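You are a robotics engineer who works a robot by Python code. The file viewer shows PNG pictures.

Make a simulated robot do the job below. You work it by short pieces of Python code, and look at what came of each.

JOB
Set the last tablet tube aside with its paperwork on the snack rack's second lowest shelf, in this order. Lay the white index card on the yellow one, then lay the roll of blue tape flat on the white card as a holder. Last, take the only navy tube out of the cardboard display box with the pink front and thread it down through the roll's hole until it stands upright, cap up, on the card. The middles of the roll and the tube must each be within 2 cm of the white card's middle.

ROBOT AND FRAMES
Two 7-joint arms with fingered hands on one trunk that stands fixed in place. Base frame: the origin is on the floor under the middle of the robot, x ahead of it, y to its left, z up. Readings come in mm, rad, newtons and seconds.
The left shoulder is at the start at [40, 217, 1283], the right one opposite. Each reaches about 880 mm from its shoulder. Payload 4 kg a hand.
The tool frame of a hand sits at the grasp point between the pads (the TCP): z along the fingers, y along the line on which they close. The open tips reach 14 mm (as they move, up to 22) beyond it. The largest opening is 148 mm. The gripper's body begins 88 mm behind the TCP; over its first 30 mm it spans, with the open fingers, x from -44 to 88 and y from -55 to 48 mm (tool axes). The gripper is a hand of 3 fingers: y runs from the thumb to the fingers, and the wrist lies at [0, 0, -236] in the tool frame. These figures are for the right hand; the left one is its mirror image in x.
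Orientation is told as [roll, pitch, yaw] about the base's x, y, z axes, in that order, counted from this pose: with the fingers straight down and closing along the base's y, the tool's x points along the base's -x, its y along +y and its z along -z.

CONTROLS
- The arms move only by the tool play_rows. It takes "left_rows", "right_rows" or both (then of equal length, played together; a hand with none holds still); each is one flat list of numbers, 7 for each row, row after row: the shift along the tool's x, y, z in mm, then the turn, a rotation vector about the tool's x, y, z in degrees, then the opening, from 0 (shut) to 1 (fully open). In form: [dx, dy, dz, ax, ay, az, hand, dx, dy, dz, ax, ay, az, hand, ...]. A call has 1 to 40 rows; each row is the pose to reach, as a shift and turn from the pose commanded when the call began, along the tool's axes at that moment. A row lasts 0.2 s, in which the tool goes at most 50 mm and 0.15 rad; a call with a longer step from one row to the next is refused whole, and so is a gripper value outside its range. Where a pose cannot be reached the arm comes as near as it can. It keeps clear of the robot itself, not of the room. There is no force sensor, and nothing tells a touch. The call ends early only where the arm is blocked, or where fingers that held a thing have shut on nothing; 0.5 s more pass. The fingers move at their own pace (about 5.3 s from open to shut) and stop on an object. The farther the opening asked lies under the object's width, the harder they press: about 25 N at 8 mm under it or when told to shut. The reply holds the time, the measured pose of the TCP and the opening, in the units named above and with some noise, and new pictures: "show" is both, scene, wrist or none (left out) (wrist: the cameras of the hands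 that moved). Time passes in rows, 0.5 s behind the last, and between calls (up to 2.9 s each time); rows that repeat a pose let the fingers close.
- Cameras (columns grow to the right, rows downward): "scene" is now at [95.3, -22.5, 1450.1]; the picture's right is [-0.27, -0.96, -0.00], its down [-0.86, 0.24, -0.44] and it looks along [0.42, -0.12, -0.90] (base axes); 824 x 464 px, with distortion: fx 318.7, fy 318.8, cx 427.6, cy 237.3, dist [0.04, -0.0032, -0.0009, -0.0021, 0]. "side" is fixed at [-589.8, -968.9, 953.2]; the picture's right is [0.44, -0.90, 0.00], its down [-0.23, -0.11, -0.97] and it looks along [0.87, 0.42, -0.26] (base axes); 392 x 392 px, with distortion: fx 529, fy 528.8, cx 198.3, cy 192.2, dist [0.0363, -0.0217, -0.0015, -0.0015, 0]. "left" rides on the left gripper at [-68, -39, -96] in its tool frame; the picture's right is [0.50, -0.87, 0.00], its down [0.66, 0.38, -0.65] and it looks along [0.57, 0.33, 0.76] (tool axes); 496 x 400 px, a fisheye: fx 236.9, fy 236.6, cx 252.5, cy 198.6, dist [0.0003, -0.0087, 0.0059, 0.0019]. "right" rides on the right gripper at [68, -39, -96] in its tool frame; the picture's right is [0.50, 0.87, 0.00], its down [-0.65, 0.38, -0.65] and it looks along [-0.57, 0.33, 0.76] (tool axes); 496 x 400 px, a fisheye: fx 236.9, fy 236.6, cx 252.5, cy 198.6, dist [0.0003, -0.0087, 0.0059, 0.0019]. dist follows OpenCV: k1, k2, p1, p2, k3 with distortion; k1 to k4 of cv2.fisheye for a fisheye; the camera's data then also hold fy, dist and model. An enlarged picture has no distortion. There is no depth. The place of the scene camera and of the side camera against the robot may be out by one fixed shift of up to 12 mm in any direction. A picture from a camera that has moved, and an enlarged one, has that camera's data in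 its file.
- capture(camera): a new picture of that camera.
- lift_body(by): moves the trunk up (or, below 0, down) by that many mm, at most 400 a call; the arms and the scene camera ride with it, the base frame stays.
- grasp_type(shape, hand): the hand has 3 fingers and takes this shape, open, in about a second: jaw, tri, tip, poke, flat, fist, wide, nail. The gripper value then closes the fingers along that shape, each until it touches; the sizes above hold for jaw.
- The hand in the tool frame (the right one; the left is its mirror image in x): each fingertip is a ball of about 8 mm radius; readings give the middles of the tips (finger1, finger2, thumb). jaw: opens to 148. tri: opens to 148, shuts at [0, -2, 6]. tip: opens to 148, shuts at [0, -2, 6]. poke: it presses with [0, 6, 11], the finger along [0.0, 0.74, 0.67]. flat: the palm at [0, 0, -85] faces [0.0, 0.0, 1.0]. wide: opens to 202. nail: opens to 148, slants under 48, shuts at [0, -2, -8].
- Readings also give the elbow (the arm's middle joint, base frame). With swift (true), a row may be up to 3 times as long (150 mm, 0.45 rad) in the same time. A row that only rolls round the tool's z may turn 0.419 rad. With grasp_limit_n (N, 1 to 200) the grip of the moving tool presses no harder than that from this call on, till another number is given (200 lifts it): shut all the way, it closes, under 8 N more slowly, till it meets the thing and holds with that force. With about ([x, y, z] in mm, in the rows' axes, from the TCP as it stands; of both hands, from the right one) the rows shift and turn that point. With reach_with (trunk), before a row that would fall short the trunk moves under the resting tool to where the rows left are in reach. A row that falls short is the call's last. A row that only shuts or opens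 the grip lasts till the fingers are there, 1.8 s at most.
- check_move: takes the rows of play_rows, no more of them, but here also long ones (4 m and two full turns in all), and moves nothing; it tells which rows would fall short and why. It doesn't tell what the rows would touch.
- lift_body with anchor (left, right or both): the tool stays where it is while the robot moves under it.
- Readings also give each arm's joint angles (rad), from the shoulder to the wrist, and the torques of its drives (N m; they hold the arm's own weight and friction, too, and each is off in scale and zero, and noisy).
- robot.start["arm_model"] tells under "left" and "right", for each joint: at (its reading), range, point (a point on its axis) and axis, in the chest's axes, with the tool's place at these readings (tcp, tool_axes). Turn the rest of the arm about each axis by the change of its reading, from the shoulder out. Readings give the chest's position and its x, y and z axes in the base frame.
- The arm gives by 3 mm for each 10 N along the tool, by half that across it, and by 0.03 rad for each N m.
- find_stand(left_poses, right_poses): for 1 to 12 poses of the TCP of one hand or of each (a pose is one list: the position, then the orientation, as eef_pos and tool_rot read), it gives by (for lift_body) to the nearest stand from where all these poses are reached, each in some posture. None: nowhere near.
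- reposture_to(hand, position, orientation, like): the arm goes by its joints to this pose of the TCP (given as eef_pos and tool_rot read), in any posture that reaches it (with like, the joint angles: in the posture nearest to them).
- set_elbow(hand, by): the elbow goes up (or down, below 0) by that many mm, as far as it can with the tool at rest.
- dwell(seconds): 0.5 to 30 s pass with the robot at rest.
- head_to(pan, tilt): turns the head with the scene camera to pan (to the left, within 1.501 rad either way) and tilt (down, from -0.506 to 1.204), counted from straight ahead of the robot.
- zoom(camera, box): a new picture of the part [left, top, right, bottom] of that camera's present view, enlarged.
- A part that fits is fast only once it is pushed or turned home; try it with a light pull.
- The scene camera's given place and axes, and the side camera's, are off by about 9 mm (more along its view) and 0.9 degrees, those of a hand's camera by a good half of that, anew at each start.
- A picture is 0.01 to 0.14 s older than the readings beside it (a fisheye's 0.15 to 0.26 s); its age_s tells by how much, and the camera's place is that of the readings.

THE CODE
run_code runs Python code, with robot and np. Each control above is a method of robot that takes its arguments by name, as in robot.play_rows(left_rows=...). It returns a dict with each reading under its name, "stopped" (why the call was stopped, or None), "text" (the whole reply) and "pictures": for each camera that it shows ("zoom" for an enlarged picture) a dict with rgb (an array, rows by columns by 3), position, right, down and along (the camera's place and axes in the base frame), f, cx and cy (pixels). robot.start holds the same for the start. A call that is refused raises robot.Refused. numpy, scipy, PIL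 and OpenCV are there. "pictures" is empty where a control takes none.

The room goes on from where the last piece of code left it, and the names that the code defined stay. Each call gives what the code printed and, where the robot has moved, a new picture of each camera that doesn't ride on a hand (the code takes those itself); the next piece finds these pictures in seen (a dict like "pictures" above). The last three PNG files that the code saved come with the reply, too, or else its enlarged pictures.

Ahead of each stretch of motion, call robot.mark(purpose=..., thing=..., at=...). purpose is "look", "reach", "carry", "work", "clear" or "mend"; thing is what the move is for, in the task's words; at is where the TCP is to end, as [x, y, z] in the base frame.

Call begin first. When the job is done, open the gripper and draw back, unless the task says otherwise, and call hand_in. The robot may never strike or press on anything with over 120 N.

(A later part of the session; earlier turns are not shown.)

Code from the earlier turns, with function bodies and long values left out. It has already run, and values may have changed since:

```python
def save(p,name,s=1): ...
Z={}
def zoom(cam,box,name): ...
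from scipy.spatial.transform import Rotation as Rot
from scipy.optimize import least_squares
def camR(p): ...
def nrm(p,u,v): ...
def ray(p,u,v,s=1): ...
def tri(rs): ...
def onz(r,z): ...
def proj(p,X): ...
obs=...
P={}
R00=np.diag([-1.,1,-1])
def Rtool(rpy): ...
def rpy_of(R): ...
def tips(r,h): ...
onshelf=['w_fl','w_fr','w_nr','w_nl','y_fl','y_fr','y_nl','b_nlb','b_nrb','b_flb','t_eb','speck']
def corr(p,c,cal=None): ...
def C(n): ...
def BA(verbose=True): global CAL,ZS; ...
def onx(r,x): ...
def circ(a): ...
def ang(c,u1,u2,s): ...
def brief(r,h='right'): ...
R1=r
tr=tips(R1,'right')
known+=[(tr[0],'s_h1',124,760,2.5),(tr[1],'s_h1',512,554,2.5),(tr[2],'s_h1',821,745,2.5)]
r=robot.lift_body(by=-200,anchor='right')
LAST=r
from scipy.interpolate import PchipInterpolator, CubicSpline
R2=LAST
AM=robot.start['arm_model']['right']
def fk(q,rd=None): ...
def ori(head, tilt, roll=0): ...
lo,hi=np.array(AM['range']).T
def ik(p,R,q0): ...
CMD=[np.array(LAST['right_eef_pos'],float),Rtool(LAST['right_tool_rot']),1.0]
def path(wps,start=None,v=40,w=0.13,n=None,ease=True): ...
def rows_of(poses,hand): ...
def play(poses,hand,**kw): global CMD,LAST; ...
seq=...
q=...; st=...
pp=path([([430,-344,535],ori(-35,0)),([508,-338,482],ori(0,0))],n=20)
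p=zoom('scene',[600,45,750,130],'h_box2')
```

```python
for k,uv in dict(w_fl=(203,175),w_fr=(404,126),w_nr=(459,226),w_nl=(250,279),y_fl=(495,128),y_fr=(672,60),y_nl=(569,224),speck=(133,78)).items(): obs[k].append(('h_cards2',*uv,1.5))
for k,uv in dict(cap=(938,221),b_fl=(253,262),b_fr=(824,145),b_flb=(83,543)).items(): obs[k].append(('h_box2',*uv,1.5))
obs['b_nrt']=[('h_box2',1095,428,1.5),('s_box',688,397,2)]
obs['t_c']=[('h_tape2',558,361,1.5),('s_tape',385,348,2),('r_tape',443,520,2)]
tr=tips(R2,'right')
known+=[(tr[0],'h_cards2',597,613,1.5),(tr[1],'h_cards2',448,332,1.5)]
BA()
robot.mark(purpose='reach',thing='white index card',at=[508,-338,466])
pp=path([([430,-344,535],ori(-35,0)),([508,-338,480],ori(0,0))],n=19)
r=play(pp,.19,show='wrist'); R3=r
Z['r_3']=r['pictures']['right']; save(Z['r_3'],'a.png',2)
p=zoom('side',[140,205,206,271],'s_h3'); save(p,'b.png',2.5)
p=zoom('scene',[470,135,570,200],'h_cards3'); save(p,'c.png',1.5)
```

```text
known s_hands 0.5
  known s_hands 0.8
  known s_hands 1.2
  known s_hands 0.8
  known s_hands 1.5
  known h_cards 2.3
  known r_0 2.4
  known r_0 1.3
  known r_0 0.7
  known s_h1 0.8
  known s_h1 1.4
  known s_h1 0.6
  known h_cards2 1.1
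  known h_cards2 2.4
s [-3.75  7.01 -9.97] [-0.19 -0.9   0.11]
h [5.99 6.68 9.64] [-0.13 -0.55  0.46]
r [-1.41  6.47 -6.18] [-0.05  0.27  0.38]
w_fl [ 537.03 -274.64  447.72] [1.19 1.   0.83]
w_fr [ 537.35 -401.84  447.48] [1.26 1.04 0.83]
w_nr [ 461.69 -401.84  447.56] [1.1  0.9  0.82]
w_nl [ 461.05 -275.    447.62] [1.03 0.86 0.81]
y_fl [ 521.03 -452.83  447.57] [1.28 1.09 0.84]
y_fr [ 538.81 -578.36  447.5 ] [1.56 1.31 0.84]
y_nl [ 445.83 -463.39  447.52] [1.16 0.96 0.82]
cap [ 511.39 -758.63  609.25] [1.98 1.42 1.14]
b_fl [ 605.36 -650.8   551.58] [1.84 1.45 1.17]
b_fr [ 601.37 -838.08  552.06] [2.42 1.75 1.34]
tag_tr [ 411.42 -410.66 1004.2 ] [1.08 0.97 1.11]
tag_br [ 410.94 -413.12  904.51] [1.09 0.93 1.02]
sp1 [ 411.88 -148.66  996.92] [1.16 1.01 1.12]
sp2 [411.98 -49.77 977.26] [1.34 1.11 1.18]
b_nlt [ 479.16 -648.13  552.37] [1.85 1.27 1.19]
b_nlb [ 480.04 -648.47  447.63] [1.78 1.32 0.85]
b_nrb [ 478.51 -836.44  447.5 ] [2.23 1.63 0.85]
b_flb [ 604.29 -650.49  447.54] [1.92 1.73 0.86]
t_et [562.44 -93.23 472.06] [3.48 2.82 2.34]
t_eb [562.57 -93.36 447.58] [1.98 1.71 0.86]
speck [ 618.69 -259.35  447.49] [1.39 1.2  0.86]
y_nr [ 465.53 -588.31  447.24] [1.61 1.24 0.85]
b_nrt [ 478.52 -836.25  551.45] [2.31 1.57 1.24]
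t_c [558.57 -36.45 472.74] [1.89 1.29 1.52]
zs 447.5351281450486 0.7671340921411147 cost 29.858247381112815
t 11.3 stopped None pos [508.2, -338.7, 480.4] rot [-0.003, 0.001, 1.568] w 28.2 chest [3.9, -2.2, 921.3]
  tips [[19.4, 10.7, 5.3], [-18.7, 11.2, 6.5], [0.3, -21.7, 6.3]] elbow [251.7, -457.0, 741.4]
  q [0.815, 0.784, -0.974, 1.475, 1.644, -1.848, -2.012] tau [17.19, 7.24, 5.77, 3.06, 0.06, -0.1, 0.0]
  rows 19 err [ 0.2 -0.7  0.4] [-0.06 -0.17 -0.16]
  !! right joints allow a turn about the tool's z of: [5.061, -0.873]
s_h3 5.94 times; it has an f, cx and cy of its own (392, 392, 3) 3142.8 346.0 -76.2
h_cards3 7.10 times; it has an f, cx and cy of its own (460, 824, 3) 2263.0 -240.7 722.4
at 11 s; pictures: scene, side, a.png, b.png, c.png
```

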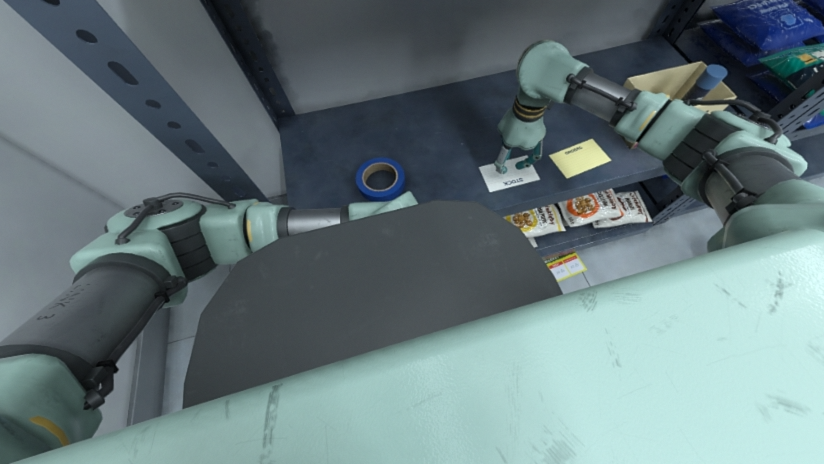

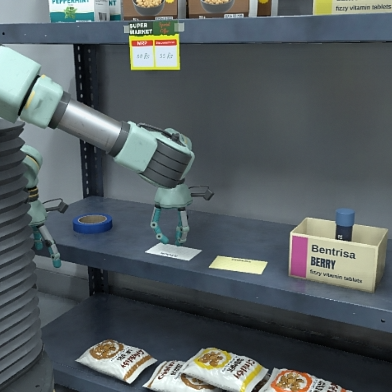

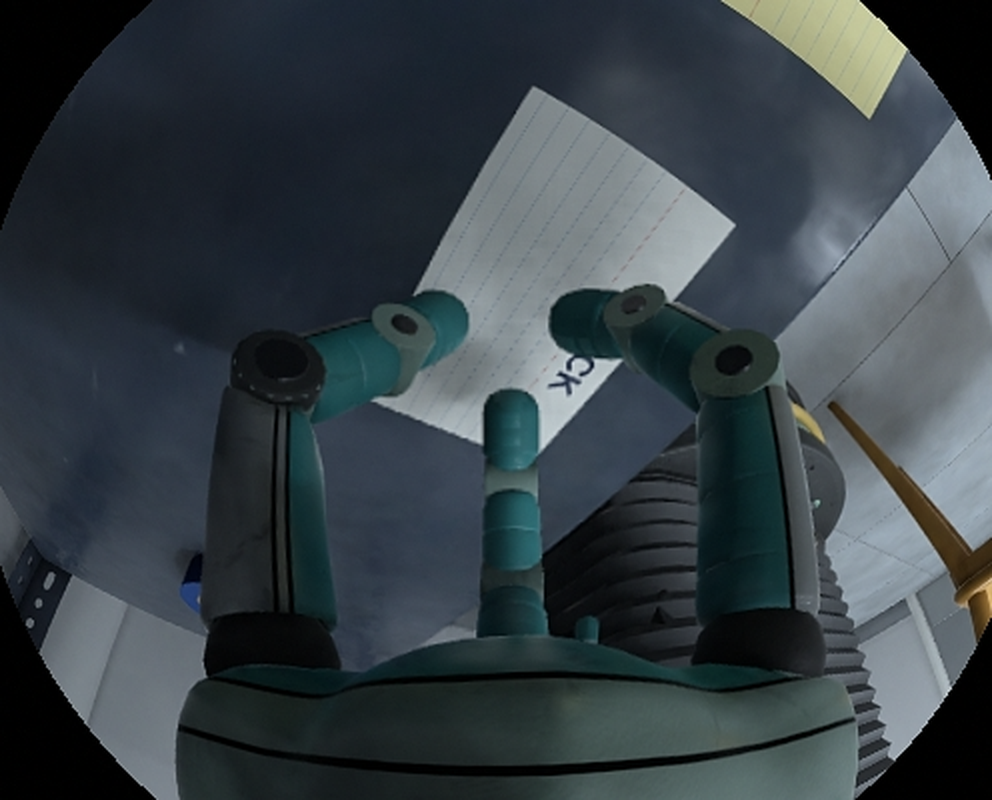

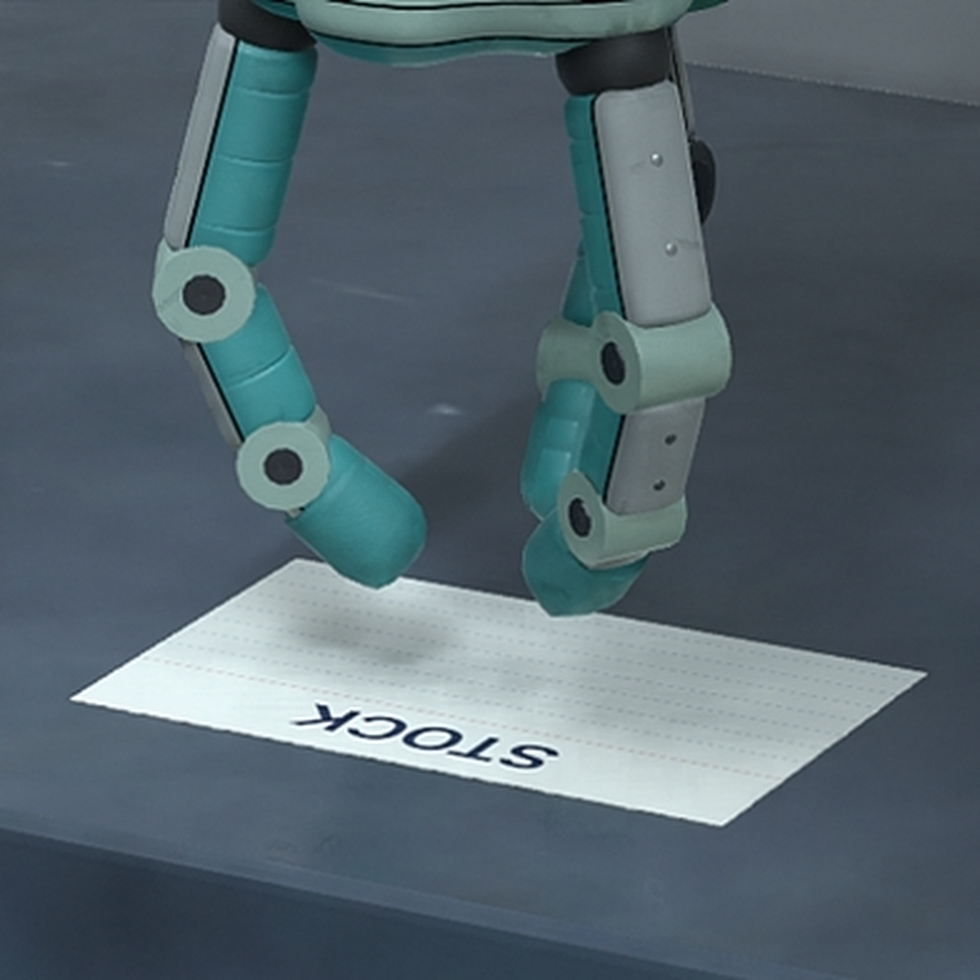

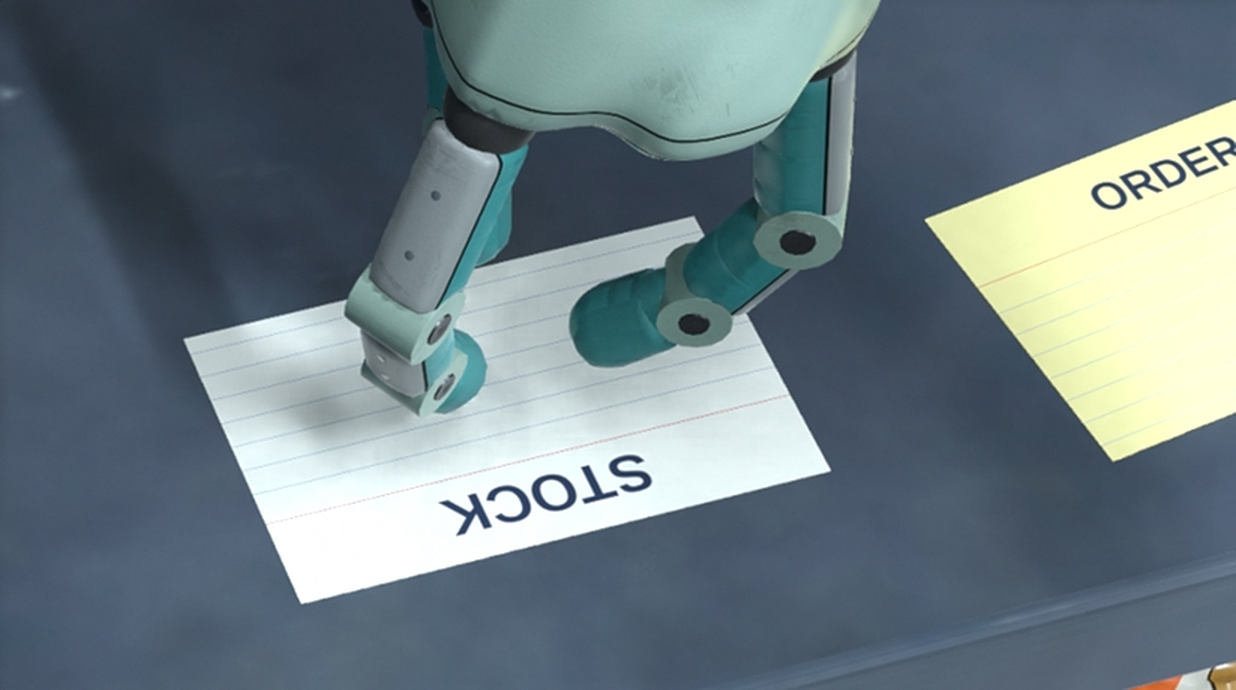

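```python
for k,uv in dict(w_fr=(534,86),w_nr=(736,225),y_nl=(870,120),speck=(180,348)).items(): obs[k].append(('r_3',*uv,2))
tr=tips(R3,'right')
known+=[(tr[1],'s_h3',383,543,2.5),(tr[0],'s_h3',570,570,2.5),(tr[0],'h_cards3',606,328,1.5),(tr[2],'r_3',440,320,2),(tr[0],'r_3',578,319,2),(tr[1],'r_3',511,415,2)]
BA()
```

```text
known s_hands 0.4
  known s_hands 0.4
  known s_hands 1.5
  known s_hands 1.4
  known s_hands 1.6
  known h_cards 1.6
  known r_0 3.6
  known r_0 3.1
  known r_0 0.9
  known s_h1 0.5
  known s_h1 0.7
  known s_h1 0.8
  known h_cards2 1.6
  known h_cards2 1.6
  known s_h3 2.1
  known s_h3 3.1
  known h_cards3 2.7
  known r_3 0.9
  known r_3 0.7
  known r_3 3.0
s [ -5.96   9.57 -12.43] [-0.04 -0.76  0.05]
h [4.63 6.71 8.22] [-0.06 -0.43  0.61]
r [-0.99  4.49 -7.82] [-0.3   0.1   0.36]
w_fl [ 537.28 -275.83  448.71] [0.79 0.65 0.67]
w_fr [ 537.2  -403.13  448.52] [0.64 0.62 0.65]
w_nr [ 461.29 -403.05  448.54] [0.62 0.54 0.62]
w_nl [ 461.1  -276.04  448.53] [0.69 0.56 0.66]
y_fl [ 520.81 -454.31  448.6 ] [0.88 0.75 0.68]
y_fr [ 538.23 -580.1   448.56] [1.17 0.94 0.68]
y_nl [ 445.41 -464.76  448.53] [0.74 0.61 0.63]
cap [ 509.95 -760.39  610.68] [1.66 1.11 1.08]
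b_fl [ 604.4  -652.65  553.14] [1.49 1.07 1.08]
b_fr [ 599.73 -840.1   553.79] [2.04 1.29 1.25]
tag_tr [ 410.71 -411.18 1005.53] [0.97 0.87 1.03]
tag_br [ 410.34 -413.79  905.66] [0.95 0.81 0.96]
sp1 [ 411.84 -148.75  998.2 ] [1.12 0.87 1.09]
sp2 [412.22 -49.78 978.49] [1.29 0.95 1.16]
b_nlt [ 478.02 -649.71  553.51] [1.67 1.03 1.15]
b_nlb [ 479.42 -650.03  448.64] [1.5  1.03 0.69]
b_nrb [ 477.56 -838.15  448.52] [1.94 1.25 0.69]
b_flb [ 603.82 -652.69  448.58] [1.5  1.34 0.71]
t_et [563.17 -94.31 473.15] [3.36 2.65 2.26]
t_eb [563.46 -94.39 448.6 ] [1.76 1.42 0.7 ]
speck [ 619.06 -260.72  448.57] [0.71 0.75 0.66]
y_nr [ 464.31 -590.    448.27] [1.37 1.03 0.7 ]
b_nrt [ 476.72 -838.04  552.87] [2.01 1.23 1.18]
t_c [559.54 -37.24 473.67] [1.48 1.02 1.36]
zs 448.5524847299857 0.5841034525151099 cost 44.40349190272886
at 11 s; pictures: none, as the robot has not moved
```

```python
Rv=ori(0,0)
r=play([([508,-338.5,z],Rv) for z in (473,466,462.5,460)],.19); R4=r
p=zoom('side',[140,205,206,271],'s_h4'); save(p,'b.png',2.5)
def force(r,r0):
    q=np.array(r['right_joint angles']); J=np.array([(fk(q+1e-4*np.eye(7)[i])[0]-fk(q)[0])/1e-4/1000 for i in range(7)])
    return -np.linalg.lstsq(J,np.array(r['right_joint torques'])-np.array(r0['right_joint torques']),rcond=None)[0]
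print(force(R4,R3))
```

```text
t 12.3 stopped None pos [507.9, -337.2, 462.2] rot [-0.005, 0.001, 1.568] w 28.3 chest [3.6, -2.0, 921.3]
  tips [[19.4, 10.7, 5.3], [-18.7, 11.2, 6.5], [0.3, -21.7, 6.3]] elbow [252.1, -451.2, 736.9]
  q [0.789, 0.764, -0.97, 1.436, 1.6, -1.803, -2.054] tau [14.85, 6.43, 5.35, 1.93, -0.31, -0.01, -0.09]
  rows 4 err [-0.1  1.3  2.2] [-0.06 -0.29 -0.16]
  !! right joints allow a turn about the tool's z of: [5.061, -0.873]
s_h4 5.94 times; it has an f, cx and cy of its own (392, 392, 3) 3142.8 346.0 -76.2
[-3.17  0.23  7.37]
at 12 s; pictures: scene, side, b.png
```

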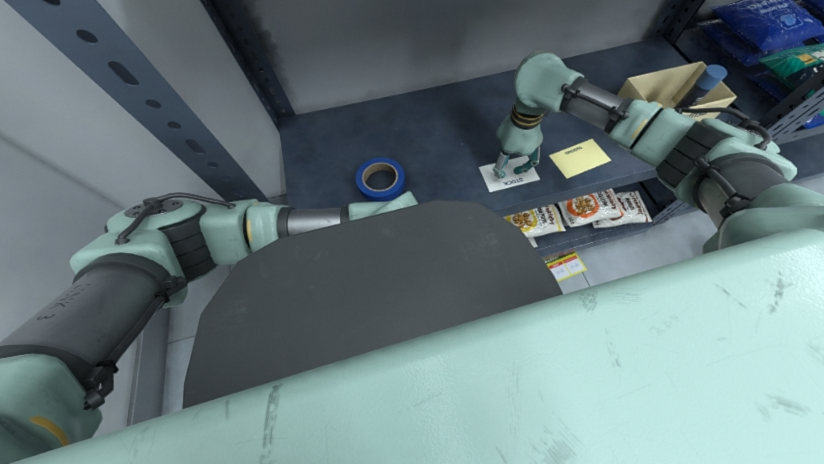

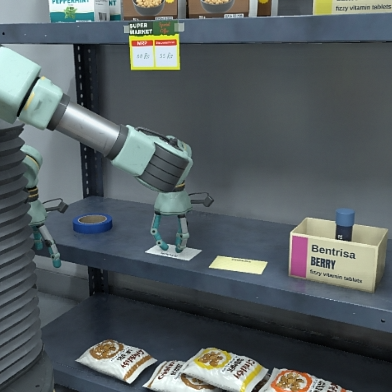

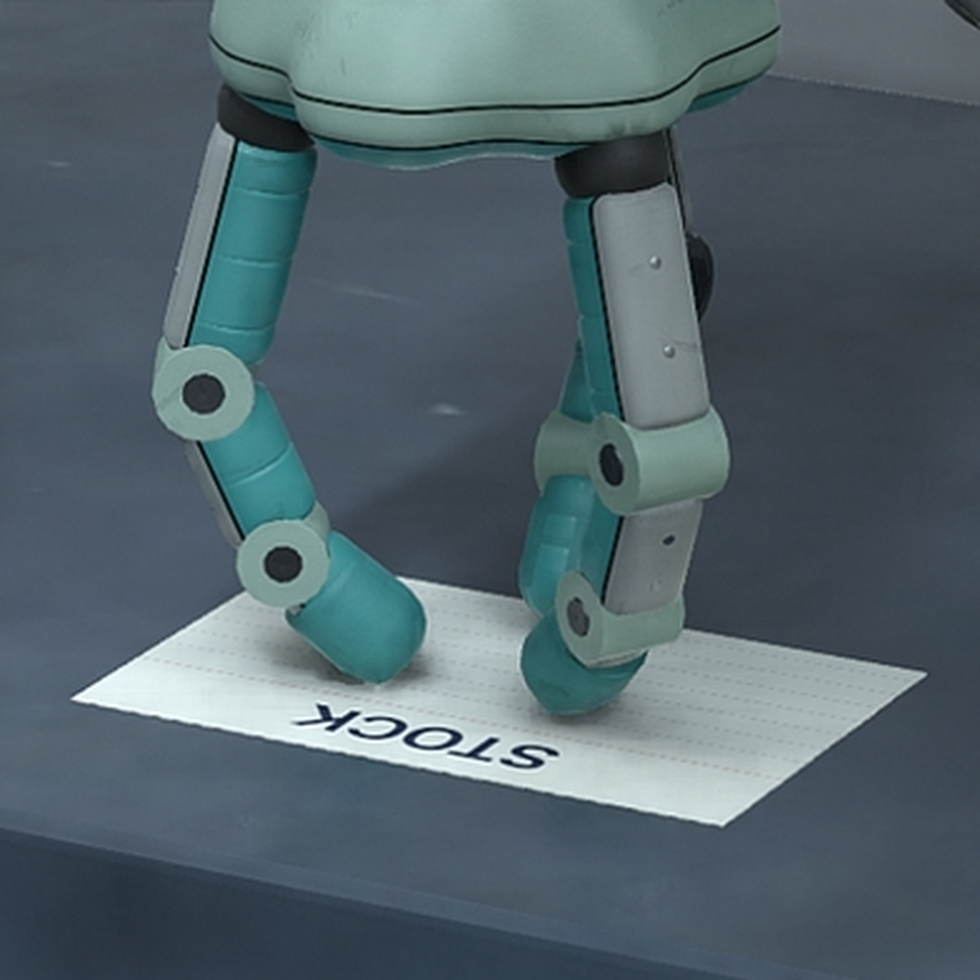

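```python
robot.mark(purpose='work',thing='white index card',at=[432,-338,462])
r=play([([508-d,-338.5,460],Rv) for d in (3,10,20,32,44,56,66,73,76)],.19,show='wrist'); R5=r
Z['r_5']=r['pictures']['right']; save(Z['r_5'],'a.png',2)
p=zoom('side',[120,210,196,286],'s_h5'); save(p,'b.png',2.5)
p=zoom('scene',[475,165,575,230],'h_cards5'); save(p,'c.png',1.5)
```

```text
t 14.6 stopped None pos [430.7, -338.4, 462.3] rot [-0.005, 0.001, 1.568] w 28.4 chest [2.6, -1.3, 922.5]
  tips [[19.2, 10.8, 6.5], [-18.9, 13.0, 5.8], [0.3, -21.7, 6.3]] elbow [200.7, -492.8, 738.7]
  q [0.646, 0.92, -0.963, 1.751, 1.583, -1.78, -1.899] tau [11.31, 8.68, 4.49, 2.51, 0.09, -0.07, 0.01]
  rows 9 err [-1.3  0.1  2.3] [-0.06 -0.29 -0.16]
  !! right joints allow a turn about the tool's z of: [4.887, -1.047]
s_h5 5.16 times; it has an f, cx and cy of its own (392, 392, 3) 2728.7 403.5 -92.0
h_cards5 7.09 times; it has an f, cx and cy of its own (460, 824, 3) 2260.3 -275.6 510.7
at 15 s; pictures: scene, side, a.png, b.png, c.png
```

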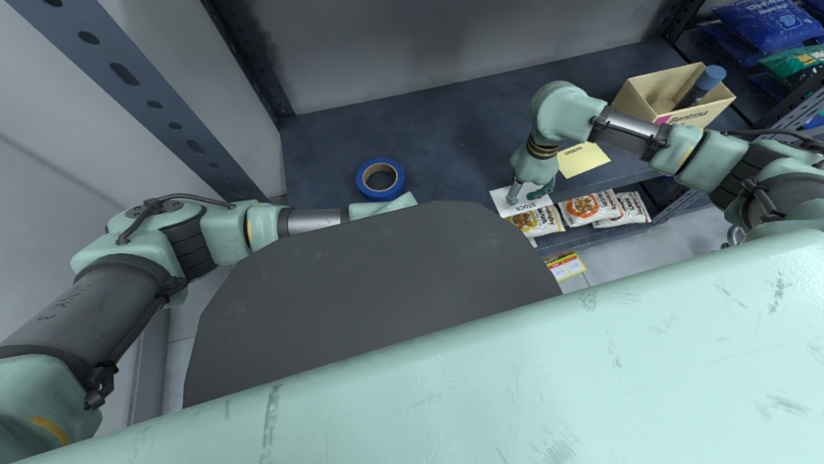

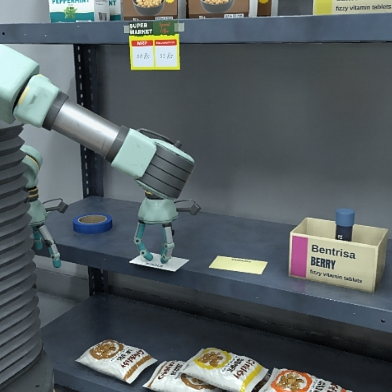

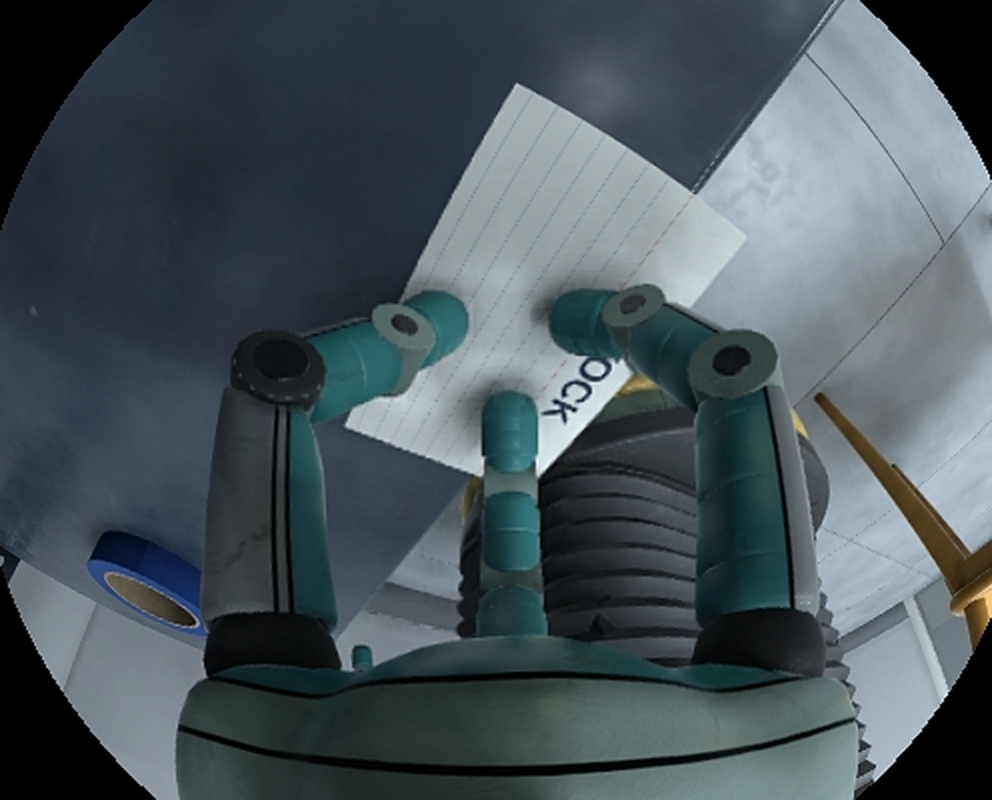

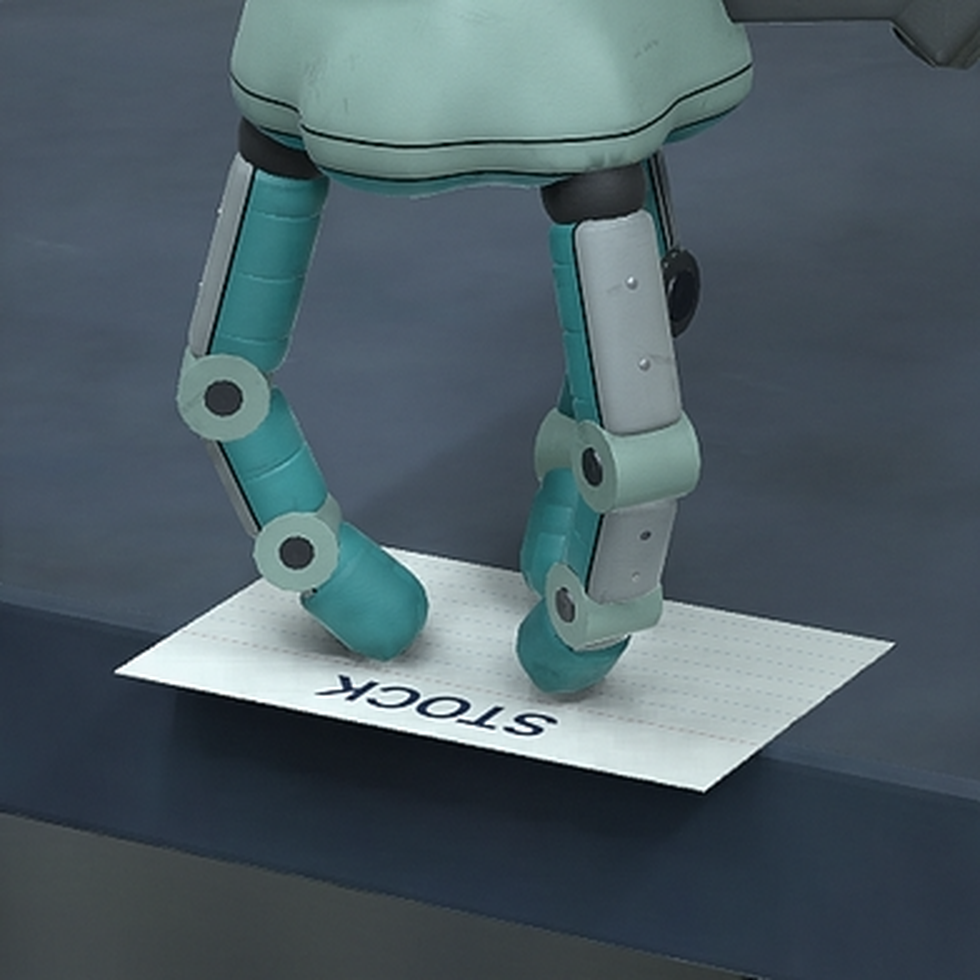

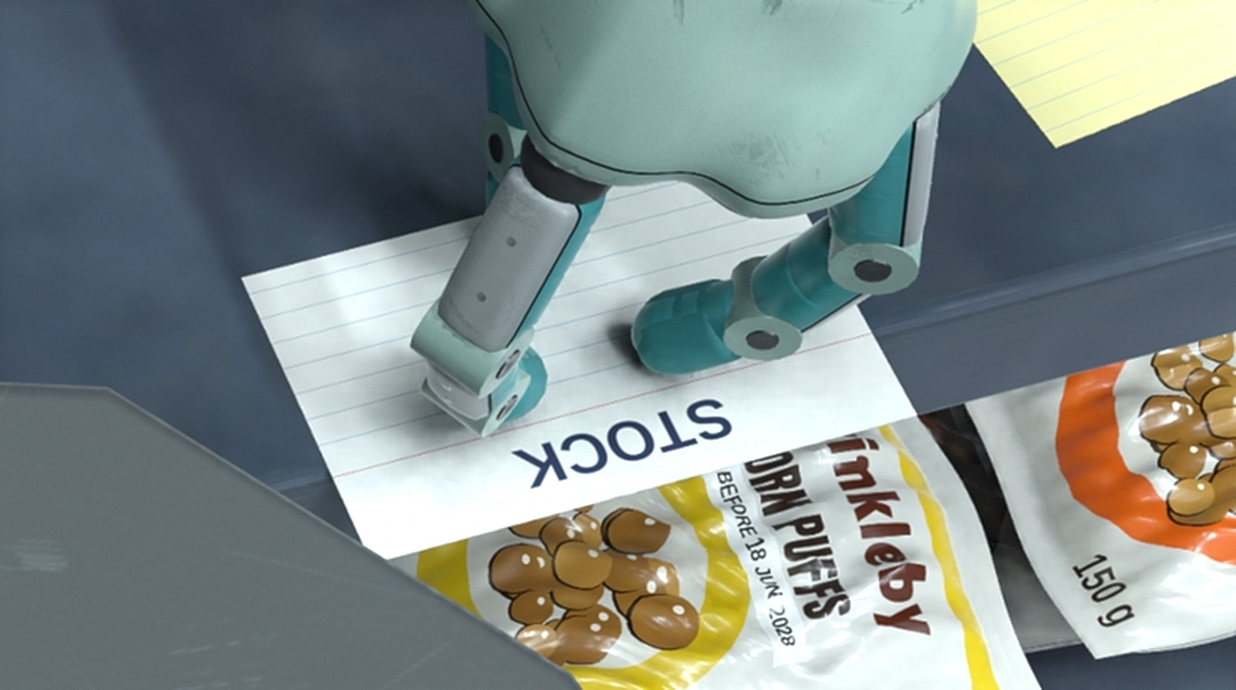

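```python
ZS=448.3
for n,uvs,s in [('r_5',[(517,83),(747,237),(344,427),(694,193),(838,0),(420,542)],2),('s_h5',[(113,672),(705,792),(896,643)],2.5),('h_cards5',[(242,277),(917,415),(1057,148)],1.5)]:
    for uv in uvs: print(n,uv,onz(ray(C(n),*uv,s),ZS))
pp=[([432,-338.5,465],Rv),([431,-338.5,475],Rv)]
pp+=path([([405,-339,492],ori(0,22)),([362,-340,472],ori(0,58)),([358,-340,445],ori(0,90))],start=[np.array(pp[-1][0],float),Rv],w=.125)
print(robot.check_move(right_rows=rows_of(pp,.19)[0])['text'])
q=np.array(LAST['right_joint angles'])
for p_,R_ in pp:
    q,e=ik(np.array(p_),R_,q); T=np.array(p_)+np.array(LAST['right_fingertips'])@R_.T
    print(np.array(p_),q,'f',T[0][[0,2]],'th',T[2][[0,2]])
```

```text
r_5 (517, 83) [ 466.71 -403.26  448.3 ]
r_5 (747, 237) [ 391.44 -404.09  448.3 ]
r_5 (344, 427) [ 465.42 -276.06  448.3 ]
r_5 (694, 193) [ 413.31 -404.27  448.3 ]
r_5 (838, 0) [ 413.88 -476.47  448.3 ]
r_5 (420, 542) [ 411.46 -217.85  448.3 ]
s_h5 (113, 672) [ 388.31 -276.92  448.3 ]
s_h5 (705, 792) [ 388.77 -404.63  448.3 ]
s_h5 (896, 643) [ 466.15 -403.02  448.3 ]
h_cards5 (242, 277) [ 464.78 -276.37  448.3 ]
h_cards5 (917, 415) [ 389.68 -403.64  448.3 ]
h_cards5 (1057, 148) [ 445.33 -465.    448.3 ]
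every row is in reach
right fingertips at the last pose, as now bent (base frame): [[363.0, -359.0, 435.0], [363.0, -321.0, 434.0], [363.0, -340.0, 468.0]]
[ 432.  -338.5  465. ] [ 0.65  0.91 -0.96  1.73  1.59 -1.79 -1.92] f [421.2 458.5] th [453.7 458.7]
[ 431.  -338.5  475. ] [ 0.67  0.93 -0.97  1.75  1.62 -1.81 -1.89] f [420.2 468.5] th [452.7 468.7]
[ 428.19 -338.55  477.98] [ 0.64  0.95 -0.95  1.8   1.57 -1.77 -1.88] f [417.67 471.03] th [450.13 472.59]
[ 422.16 -338.66  483.74] [ 0.58  1.   -0.92  1.91  1.46 -1.69 -1.86] f [412.3  475.89] th [444.5  480.33]
[ 414.11 -338.82  489.46] [ 0.49  1.06 -0.89  2.03  1.3  -1.57 -1.83] f [405.25 480.49] th [436.69 488.72]
[ 406.03 -338.98  491.97] [ 0.38  1.11 -0.86  2.12  1.1  -1.45 -1.79] f [398.3  482.01] th [428.54 493.91]
[ 397.12 -339.18  491.09] [ 0.26  1.14 -0.84  2.19  0.86 -1.33 -1.73] f [390.62 480.29] th [419.24 495.7 ]
[ 386.94 -339.42  488.2 ] [ 0.12  1.17 -0.82  2.23  0.59 -1.22 -1.64] f [381.77 476.7 ] th [408.36 495.4 ]
[ 376.91 -339.67  483.95] [-0.02  1.16 -0.79  2.24  0.3  -1.13 -1.54] f [373.14 471.92] th [397.32 493.64]
[ 368.45 -339.87  478.97] [-0.16  1.14 -0.75  2.22 -0.   -1.05 -1.43] f [366.15 466.58] th [387.57 491.02]
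[ 363.02 -339.99  473.93] [-0.26  1.09 -0.72  2.16 -0.29 -0.99 -1.3 ] f [362.2  461.35] th [380.57 488.16]
[ 361.14 -340.    469.18] [-0.33  1.03 -0.69  2.09 -0.58 -0.93 -1.16] f [361.82 456.59] th [376.87 485.39]
[ 359.87 -340.    463.97] [-0.37  0.97 -0.69  1.99 -0.87 -0.92 -0.97] f [362.04 451.56] th [373.58 481.94]
[ 358.9  -340.    458.28] [-0.36  0.91 -0.71  1.87 -1.12 -0.95 -0.75] f [362.52 446.21] th [370.37 477.75]
[ 358.26 -340.    452.15] [-0.34  0.85 -0.74  1.74 -1.33 -1.04 -0.54] f [363.29 440.6 ] th [367.33 472.85]
[ 358.03 -340.    447.32] [-0.31  0.8  -0.76  1.63 -1.45 -1.13 -0.38] f [364.07 436.26] th [365.22 468.74]
[ 358. -340.  445.] [-0.3   0.78 -0.77  1.57 -1.5  -1.17 -0.31] f [364.5 434.2] th [364.3 466.7]
at 15 s; pictures: scene, side
```

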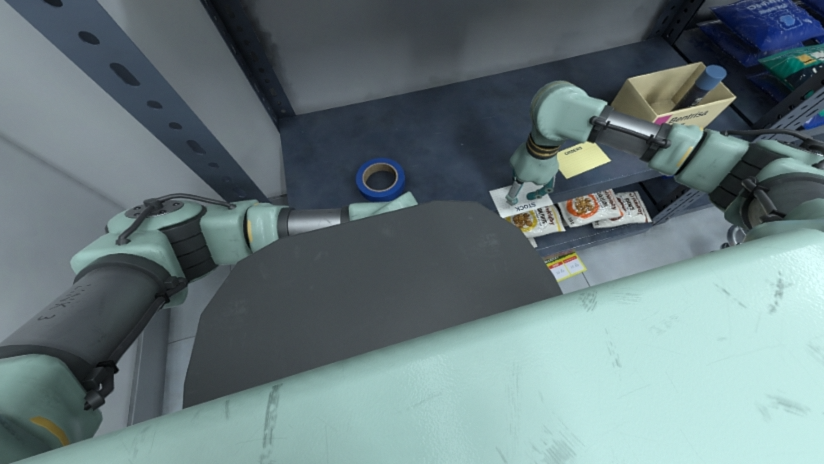

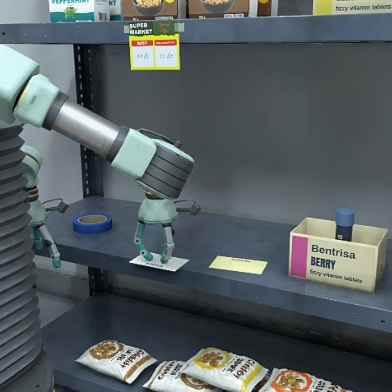

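```python
robot.mark(purpose='reach',thing='white index card',at=[392,-340,446])
pp=[([429.5,-338.5,460],Rv),([428,-338.5,460],Rv),([428,-338.5,465],Rv),([427,-338.5,475],Rv)]
pp+=path([([402,-339,493],ori(0,22)),([358,-340,472],ori(0,58)),([355,-340,444],ori(0,90))],start=[np.array(pp[-1][0],float),Rv],w=.125)
r=play(pp,.19,show='wrist'); R6=r
Z['r_6']=r['pictures']['right']; save(Z['r_6'],'a.png',2)
p=zoom('side',[100,215,196,311],'s_h6'); save(p,'b.png',2.5)
p=zoom('scene',[475,170,600,260],'h_cards6'); save(p,'c.png',1.5)
```

```text
t 19.1 stopped None pos [353.0, -339.2, 446.1] rot [-1.571, 0.0, 1.566] w 29.1 chest [1.9, -0.4, 921.7]
  tips [[19.7, 12.3, 6.1], [-18.8, 11.2, 6.0], [0.3, -21.7, 6.3]] elbow [-32.9, -453.4, 648.6]
  q [-0.358, 0.747, -0.684, 1.592, -1.573, -1.121, -0.325] tau [1.81, 8.47, 2.52, 3.81, -0.5, -0.86, -0.04]
  rows 19 err [-2.   0.8  2.1] [-0.   -0.01 -0.27]
  !! right joints allow a turn about the tool's z of: [3.316, -2.618]
s_h6 4.09 times; it has an f, cx and cy of its own (392, 392, 3) 2161.5 401.0 -93.4
h_cards6 5.12 times; it has an f, cx and cy of its own (460, 824, 3) 1632.2 -147.3 343.6
at 19 s; pictures: scene, side, a.png, b.png, c.png
```

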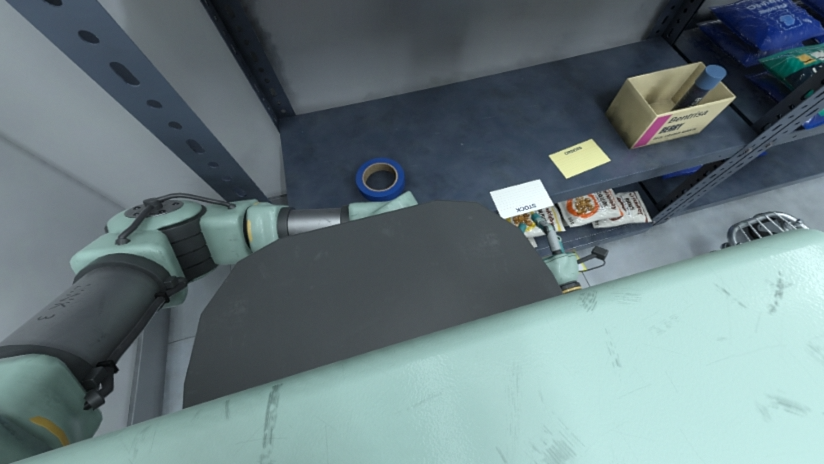

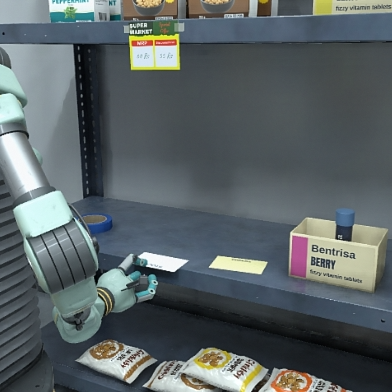

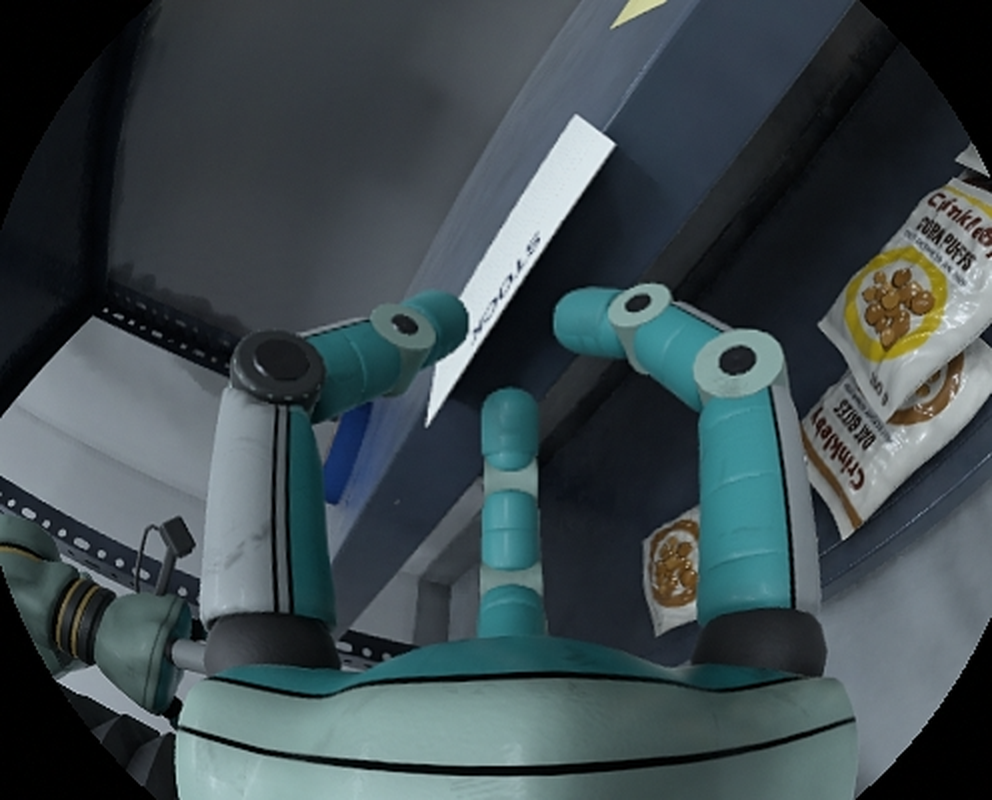

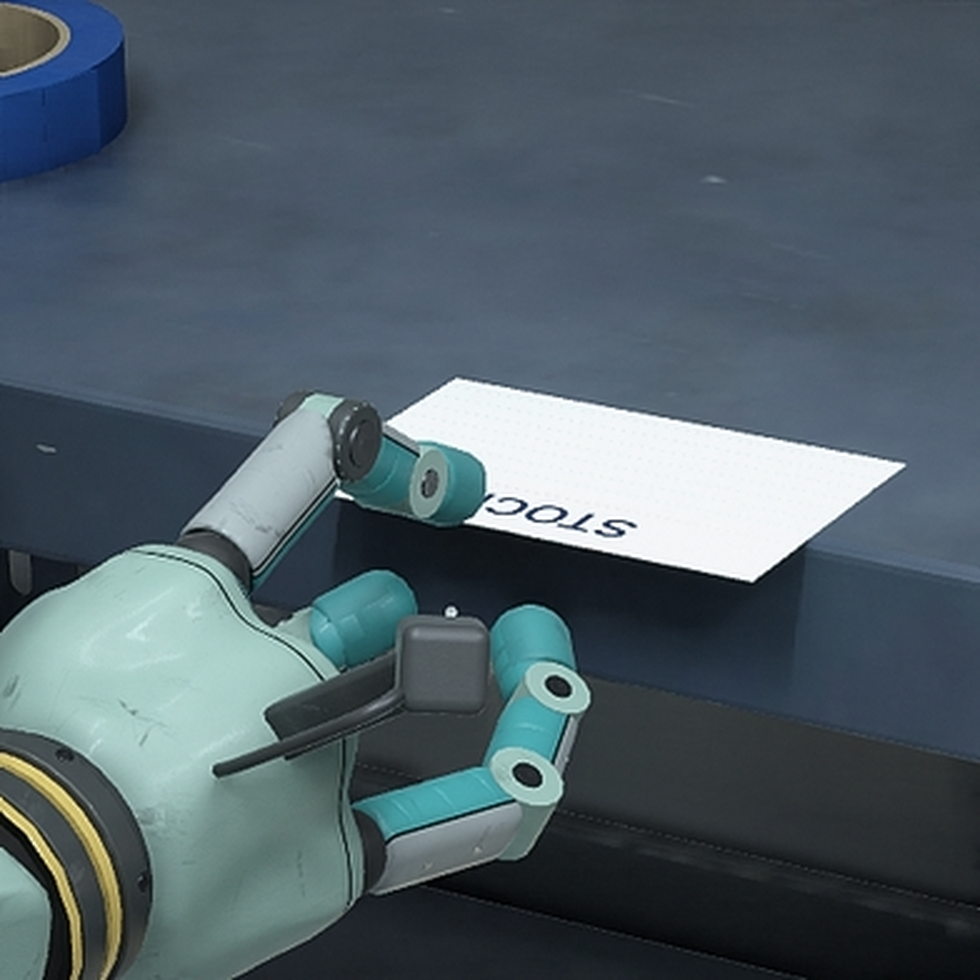

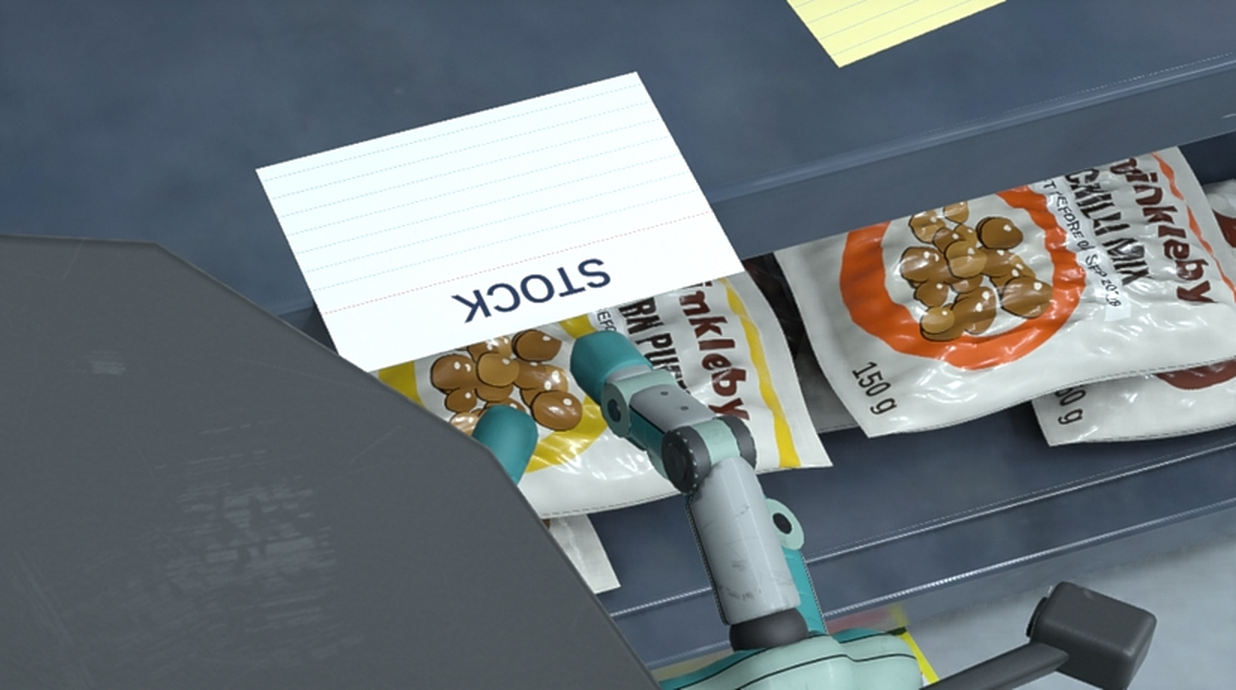

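```python
obs['w6_fr']=[('r_6',576,114,2),('s_h6',908,463,2.5),('h_cards6',637,71,1.5)]
obs['w6_nr']=[('r_6',617,144,2),('s_h6',753,583,2.5),('h_cards6',746,272,1.5)]
obs['w6_fl']=[('s_h6',456,377,2.5),('h_cards6',256,169,1.5)]
onshelf+=['w6_fr','w6_nr','w6_fl']
obs['y_nl'].append(('h_cards6',839,68,1.5))
tr=tips(R6,'right')
known+=[(tr[2],'h_cards6',602,364,1.5),(tr[1],'s_h6',385,602,2.5),(tr[0],'s_h6',527,638,2.5)]
BA(False)
for k in ['w6_fr','w6_nr','w6_fl','y_fl','y_fr','y_nl','y_nr']: print(k,P[k])
print(onx(ray(C('r_6'),426,429,2),386),onx(ray(C('r_6'),617,144,2),387))
print('tips side',(proj(C('s_h6'),tr)+.5)*2.5-.5,'scene',(proj(C('h_cards6'),tr)+.5)*1.5-.5)
print('edge',onz(ray(C('h_cards6'),712,191,1.5),448),onz(ray(C('h_cards6'),716,207,1.5),444),onz(ray(C('h_cards6'),775,251,1.5),400))
print('lip bottom',onx(ray(C('s_h6'),900,742,2.5),411),onx(ray(C('r_6'),700,195,2),411))
```

```text
zs 447.2730985719805 0.3774581601274223 cost 50.62069362228439
w6_fr [ 462.45 -403.07  447.26]
w6_nr [ 385.34 -403.77  447.01]
w6_fl [ 461.59 -276.32  447.35]
y_fl [ 521.36 -454.29  447.33]
y_fr [ 539.06 -580.17  447.28]
y_nl [ 445.9  -464.94  447.27]
y_nr [ 464.97 -590.18  447.03]
[ 386.   -274.65  446.06] [ 387.   -403.56  446.08]
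tips side [[524.63 642.89]
 [382.4  607.59]
 [448.5  489.18]] scene [[631.33 405.44]
 [512.31 435.49]
 [603.9  364.05]]
edge [ 414.59 -406.41  448.  ] [ 410.98 -407.46  444.  ] [ 412.48 -444.81  400.  ]
lip bottom [ 411.   -427.96  401.49] [ 411.   -405.59  402.8 ]
at 19 s; pictures: none, as the robot has not moved
```

```python
Rh=ori(0,90)
pp=[([x,-340.5,444],Rh) for x in (362,374,385,390.5,392,392)]
r=play(pp,[.19,.19,.19,.19,.19,0],grasp_limit_n=10,show='wrist'); R7=r
Z['r_7']=r['pictures']['right']; save(Z['r_7'],'a.png',2)
p=zoom('side',[124,232,196,304],'s_h7'); save(p,'b.png',2.5)
p=zoom('scene',[475,170,600,260],'h_cards7'); save(p,'c.png',1.5)
```

```text
t 22.2 stopped None pos [391.4, -339.9, 445.2] rot [-1.571, 0.0, 1.566] w 1.5 chest [2.0, -0.3, 921.7]
  tips [[5.7, 4.1, 4.2], [-5.9, 3.7, 5.3], [-0.2, -6.6, 5.3]] elbow [-15.0, -449.0, 642.4]
  q [-0.271, 0.733, -0.689, 1.552, -1.56, -1.052, -0.349] tau [2.43, 8.94, 2.78, 3.81, -0.35, -0.6, -0.05]
  rows 6 err [-0.6  0.6  1.2] [-0.   -0.01 -0.27]
  !! right joints allow a turn about the tool's z of: [3.316, -2.618]
s_h7 5.45 times; it has an f, cx and cy of its own (392, 392, 3) 2881.2 404.2 -216.9
h_cards7 5.12 times; it has an f, cx and cy of its own (460, 824, 3) 1632.2 -147.3 343.6
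at 22 s; pictures: scene, side, a.png, b.png, c.png
```

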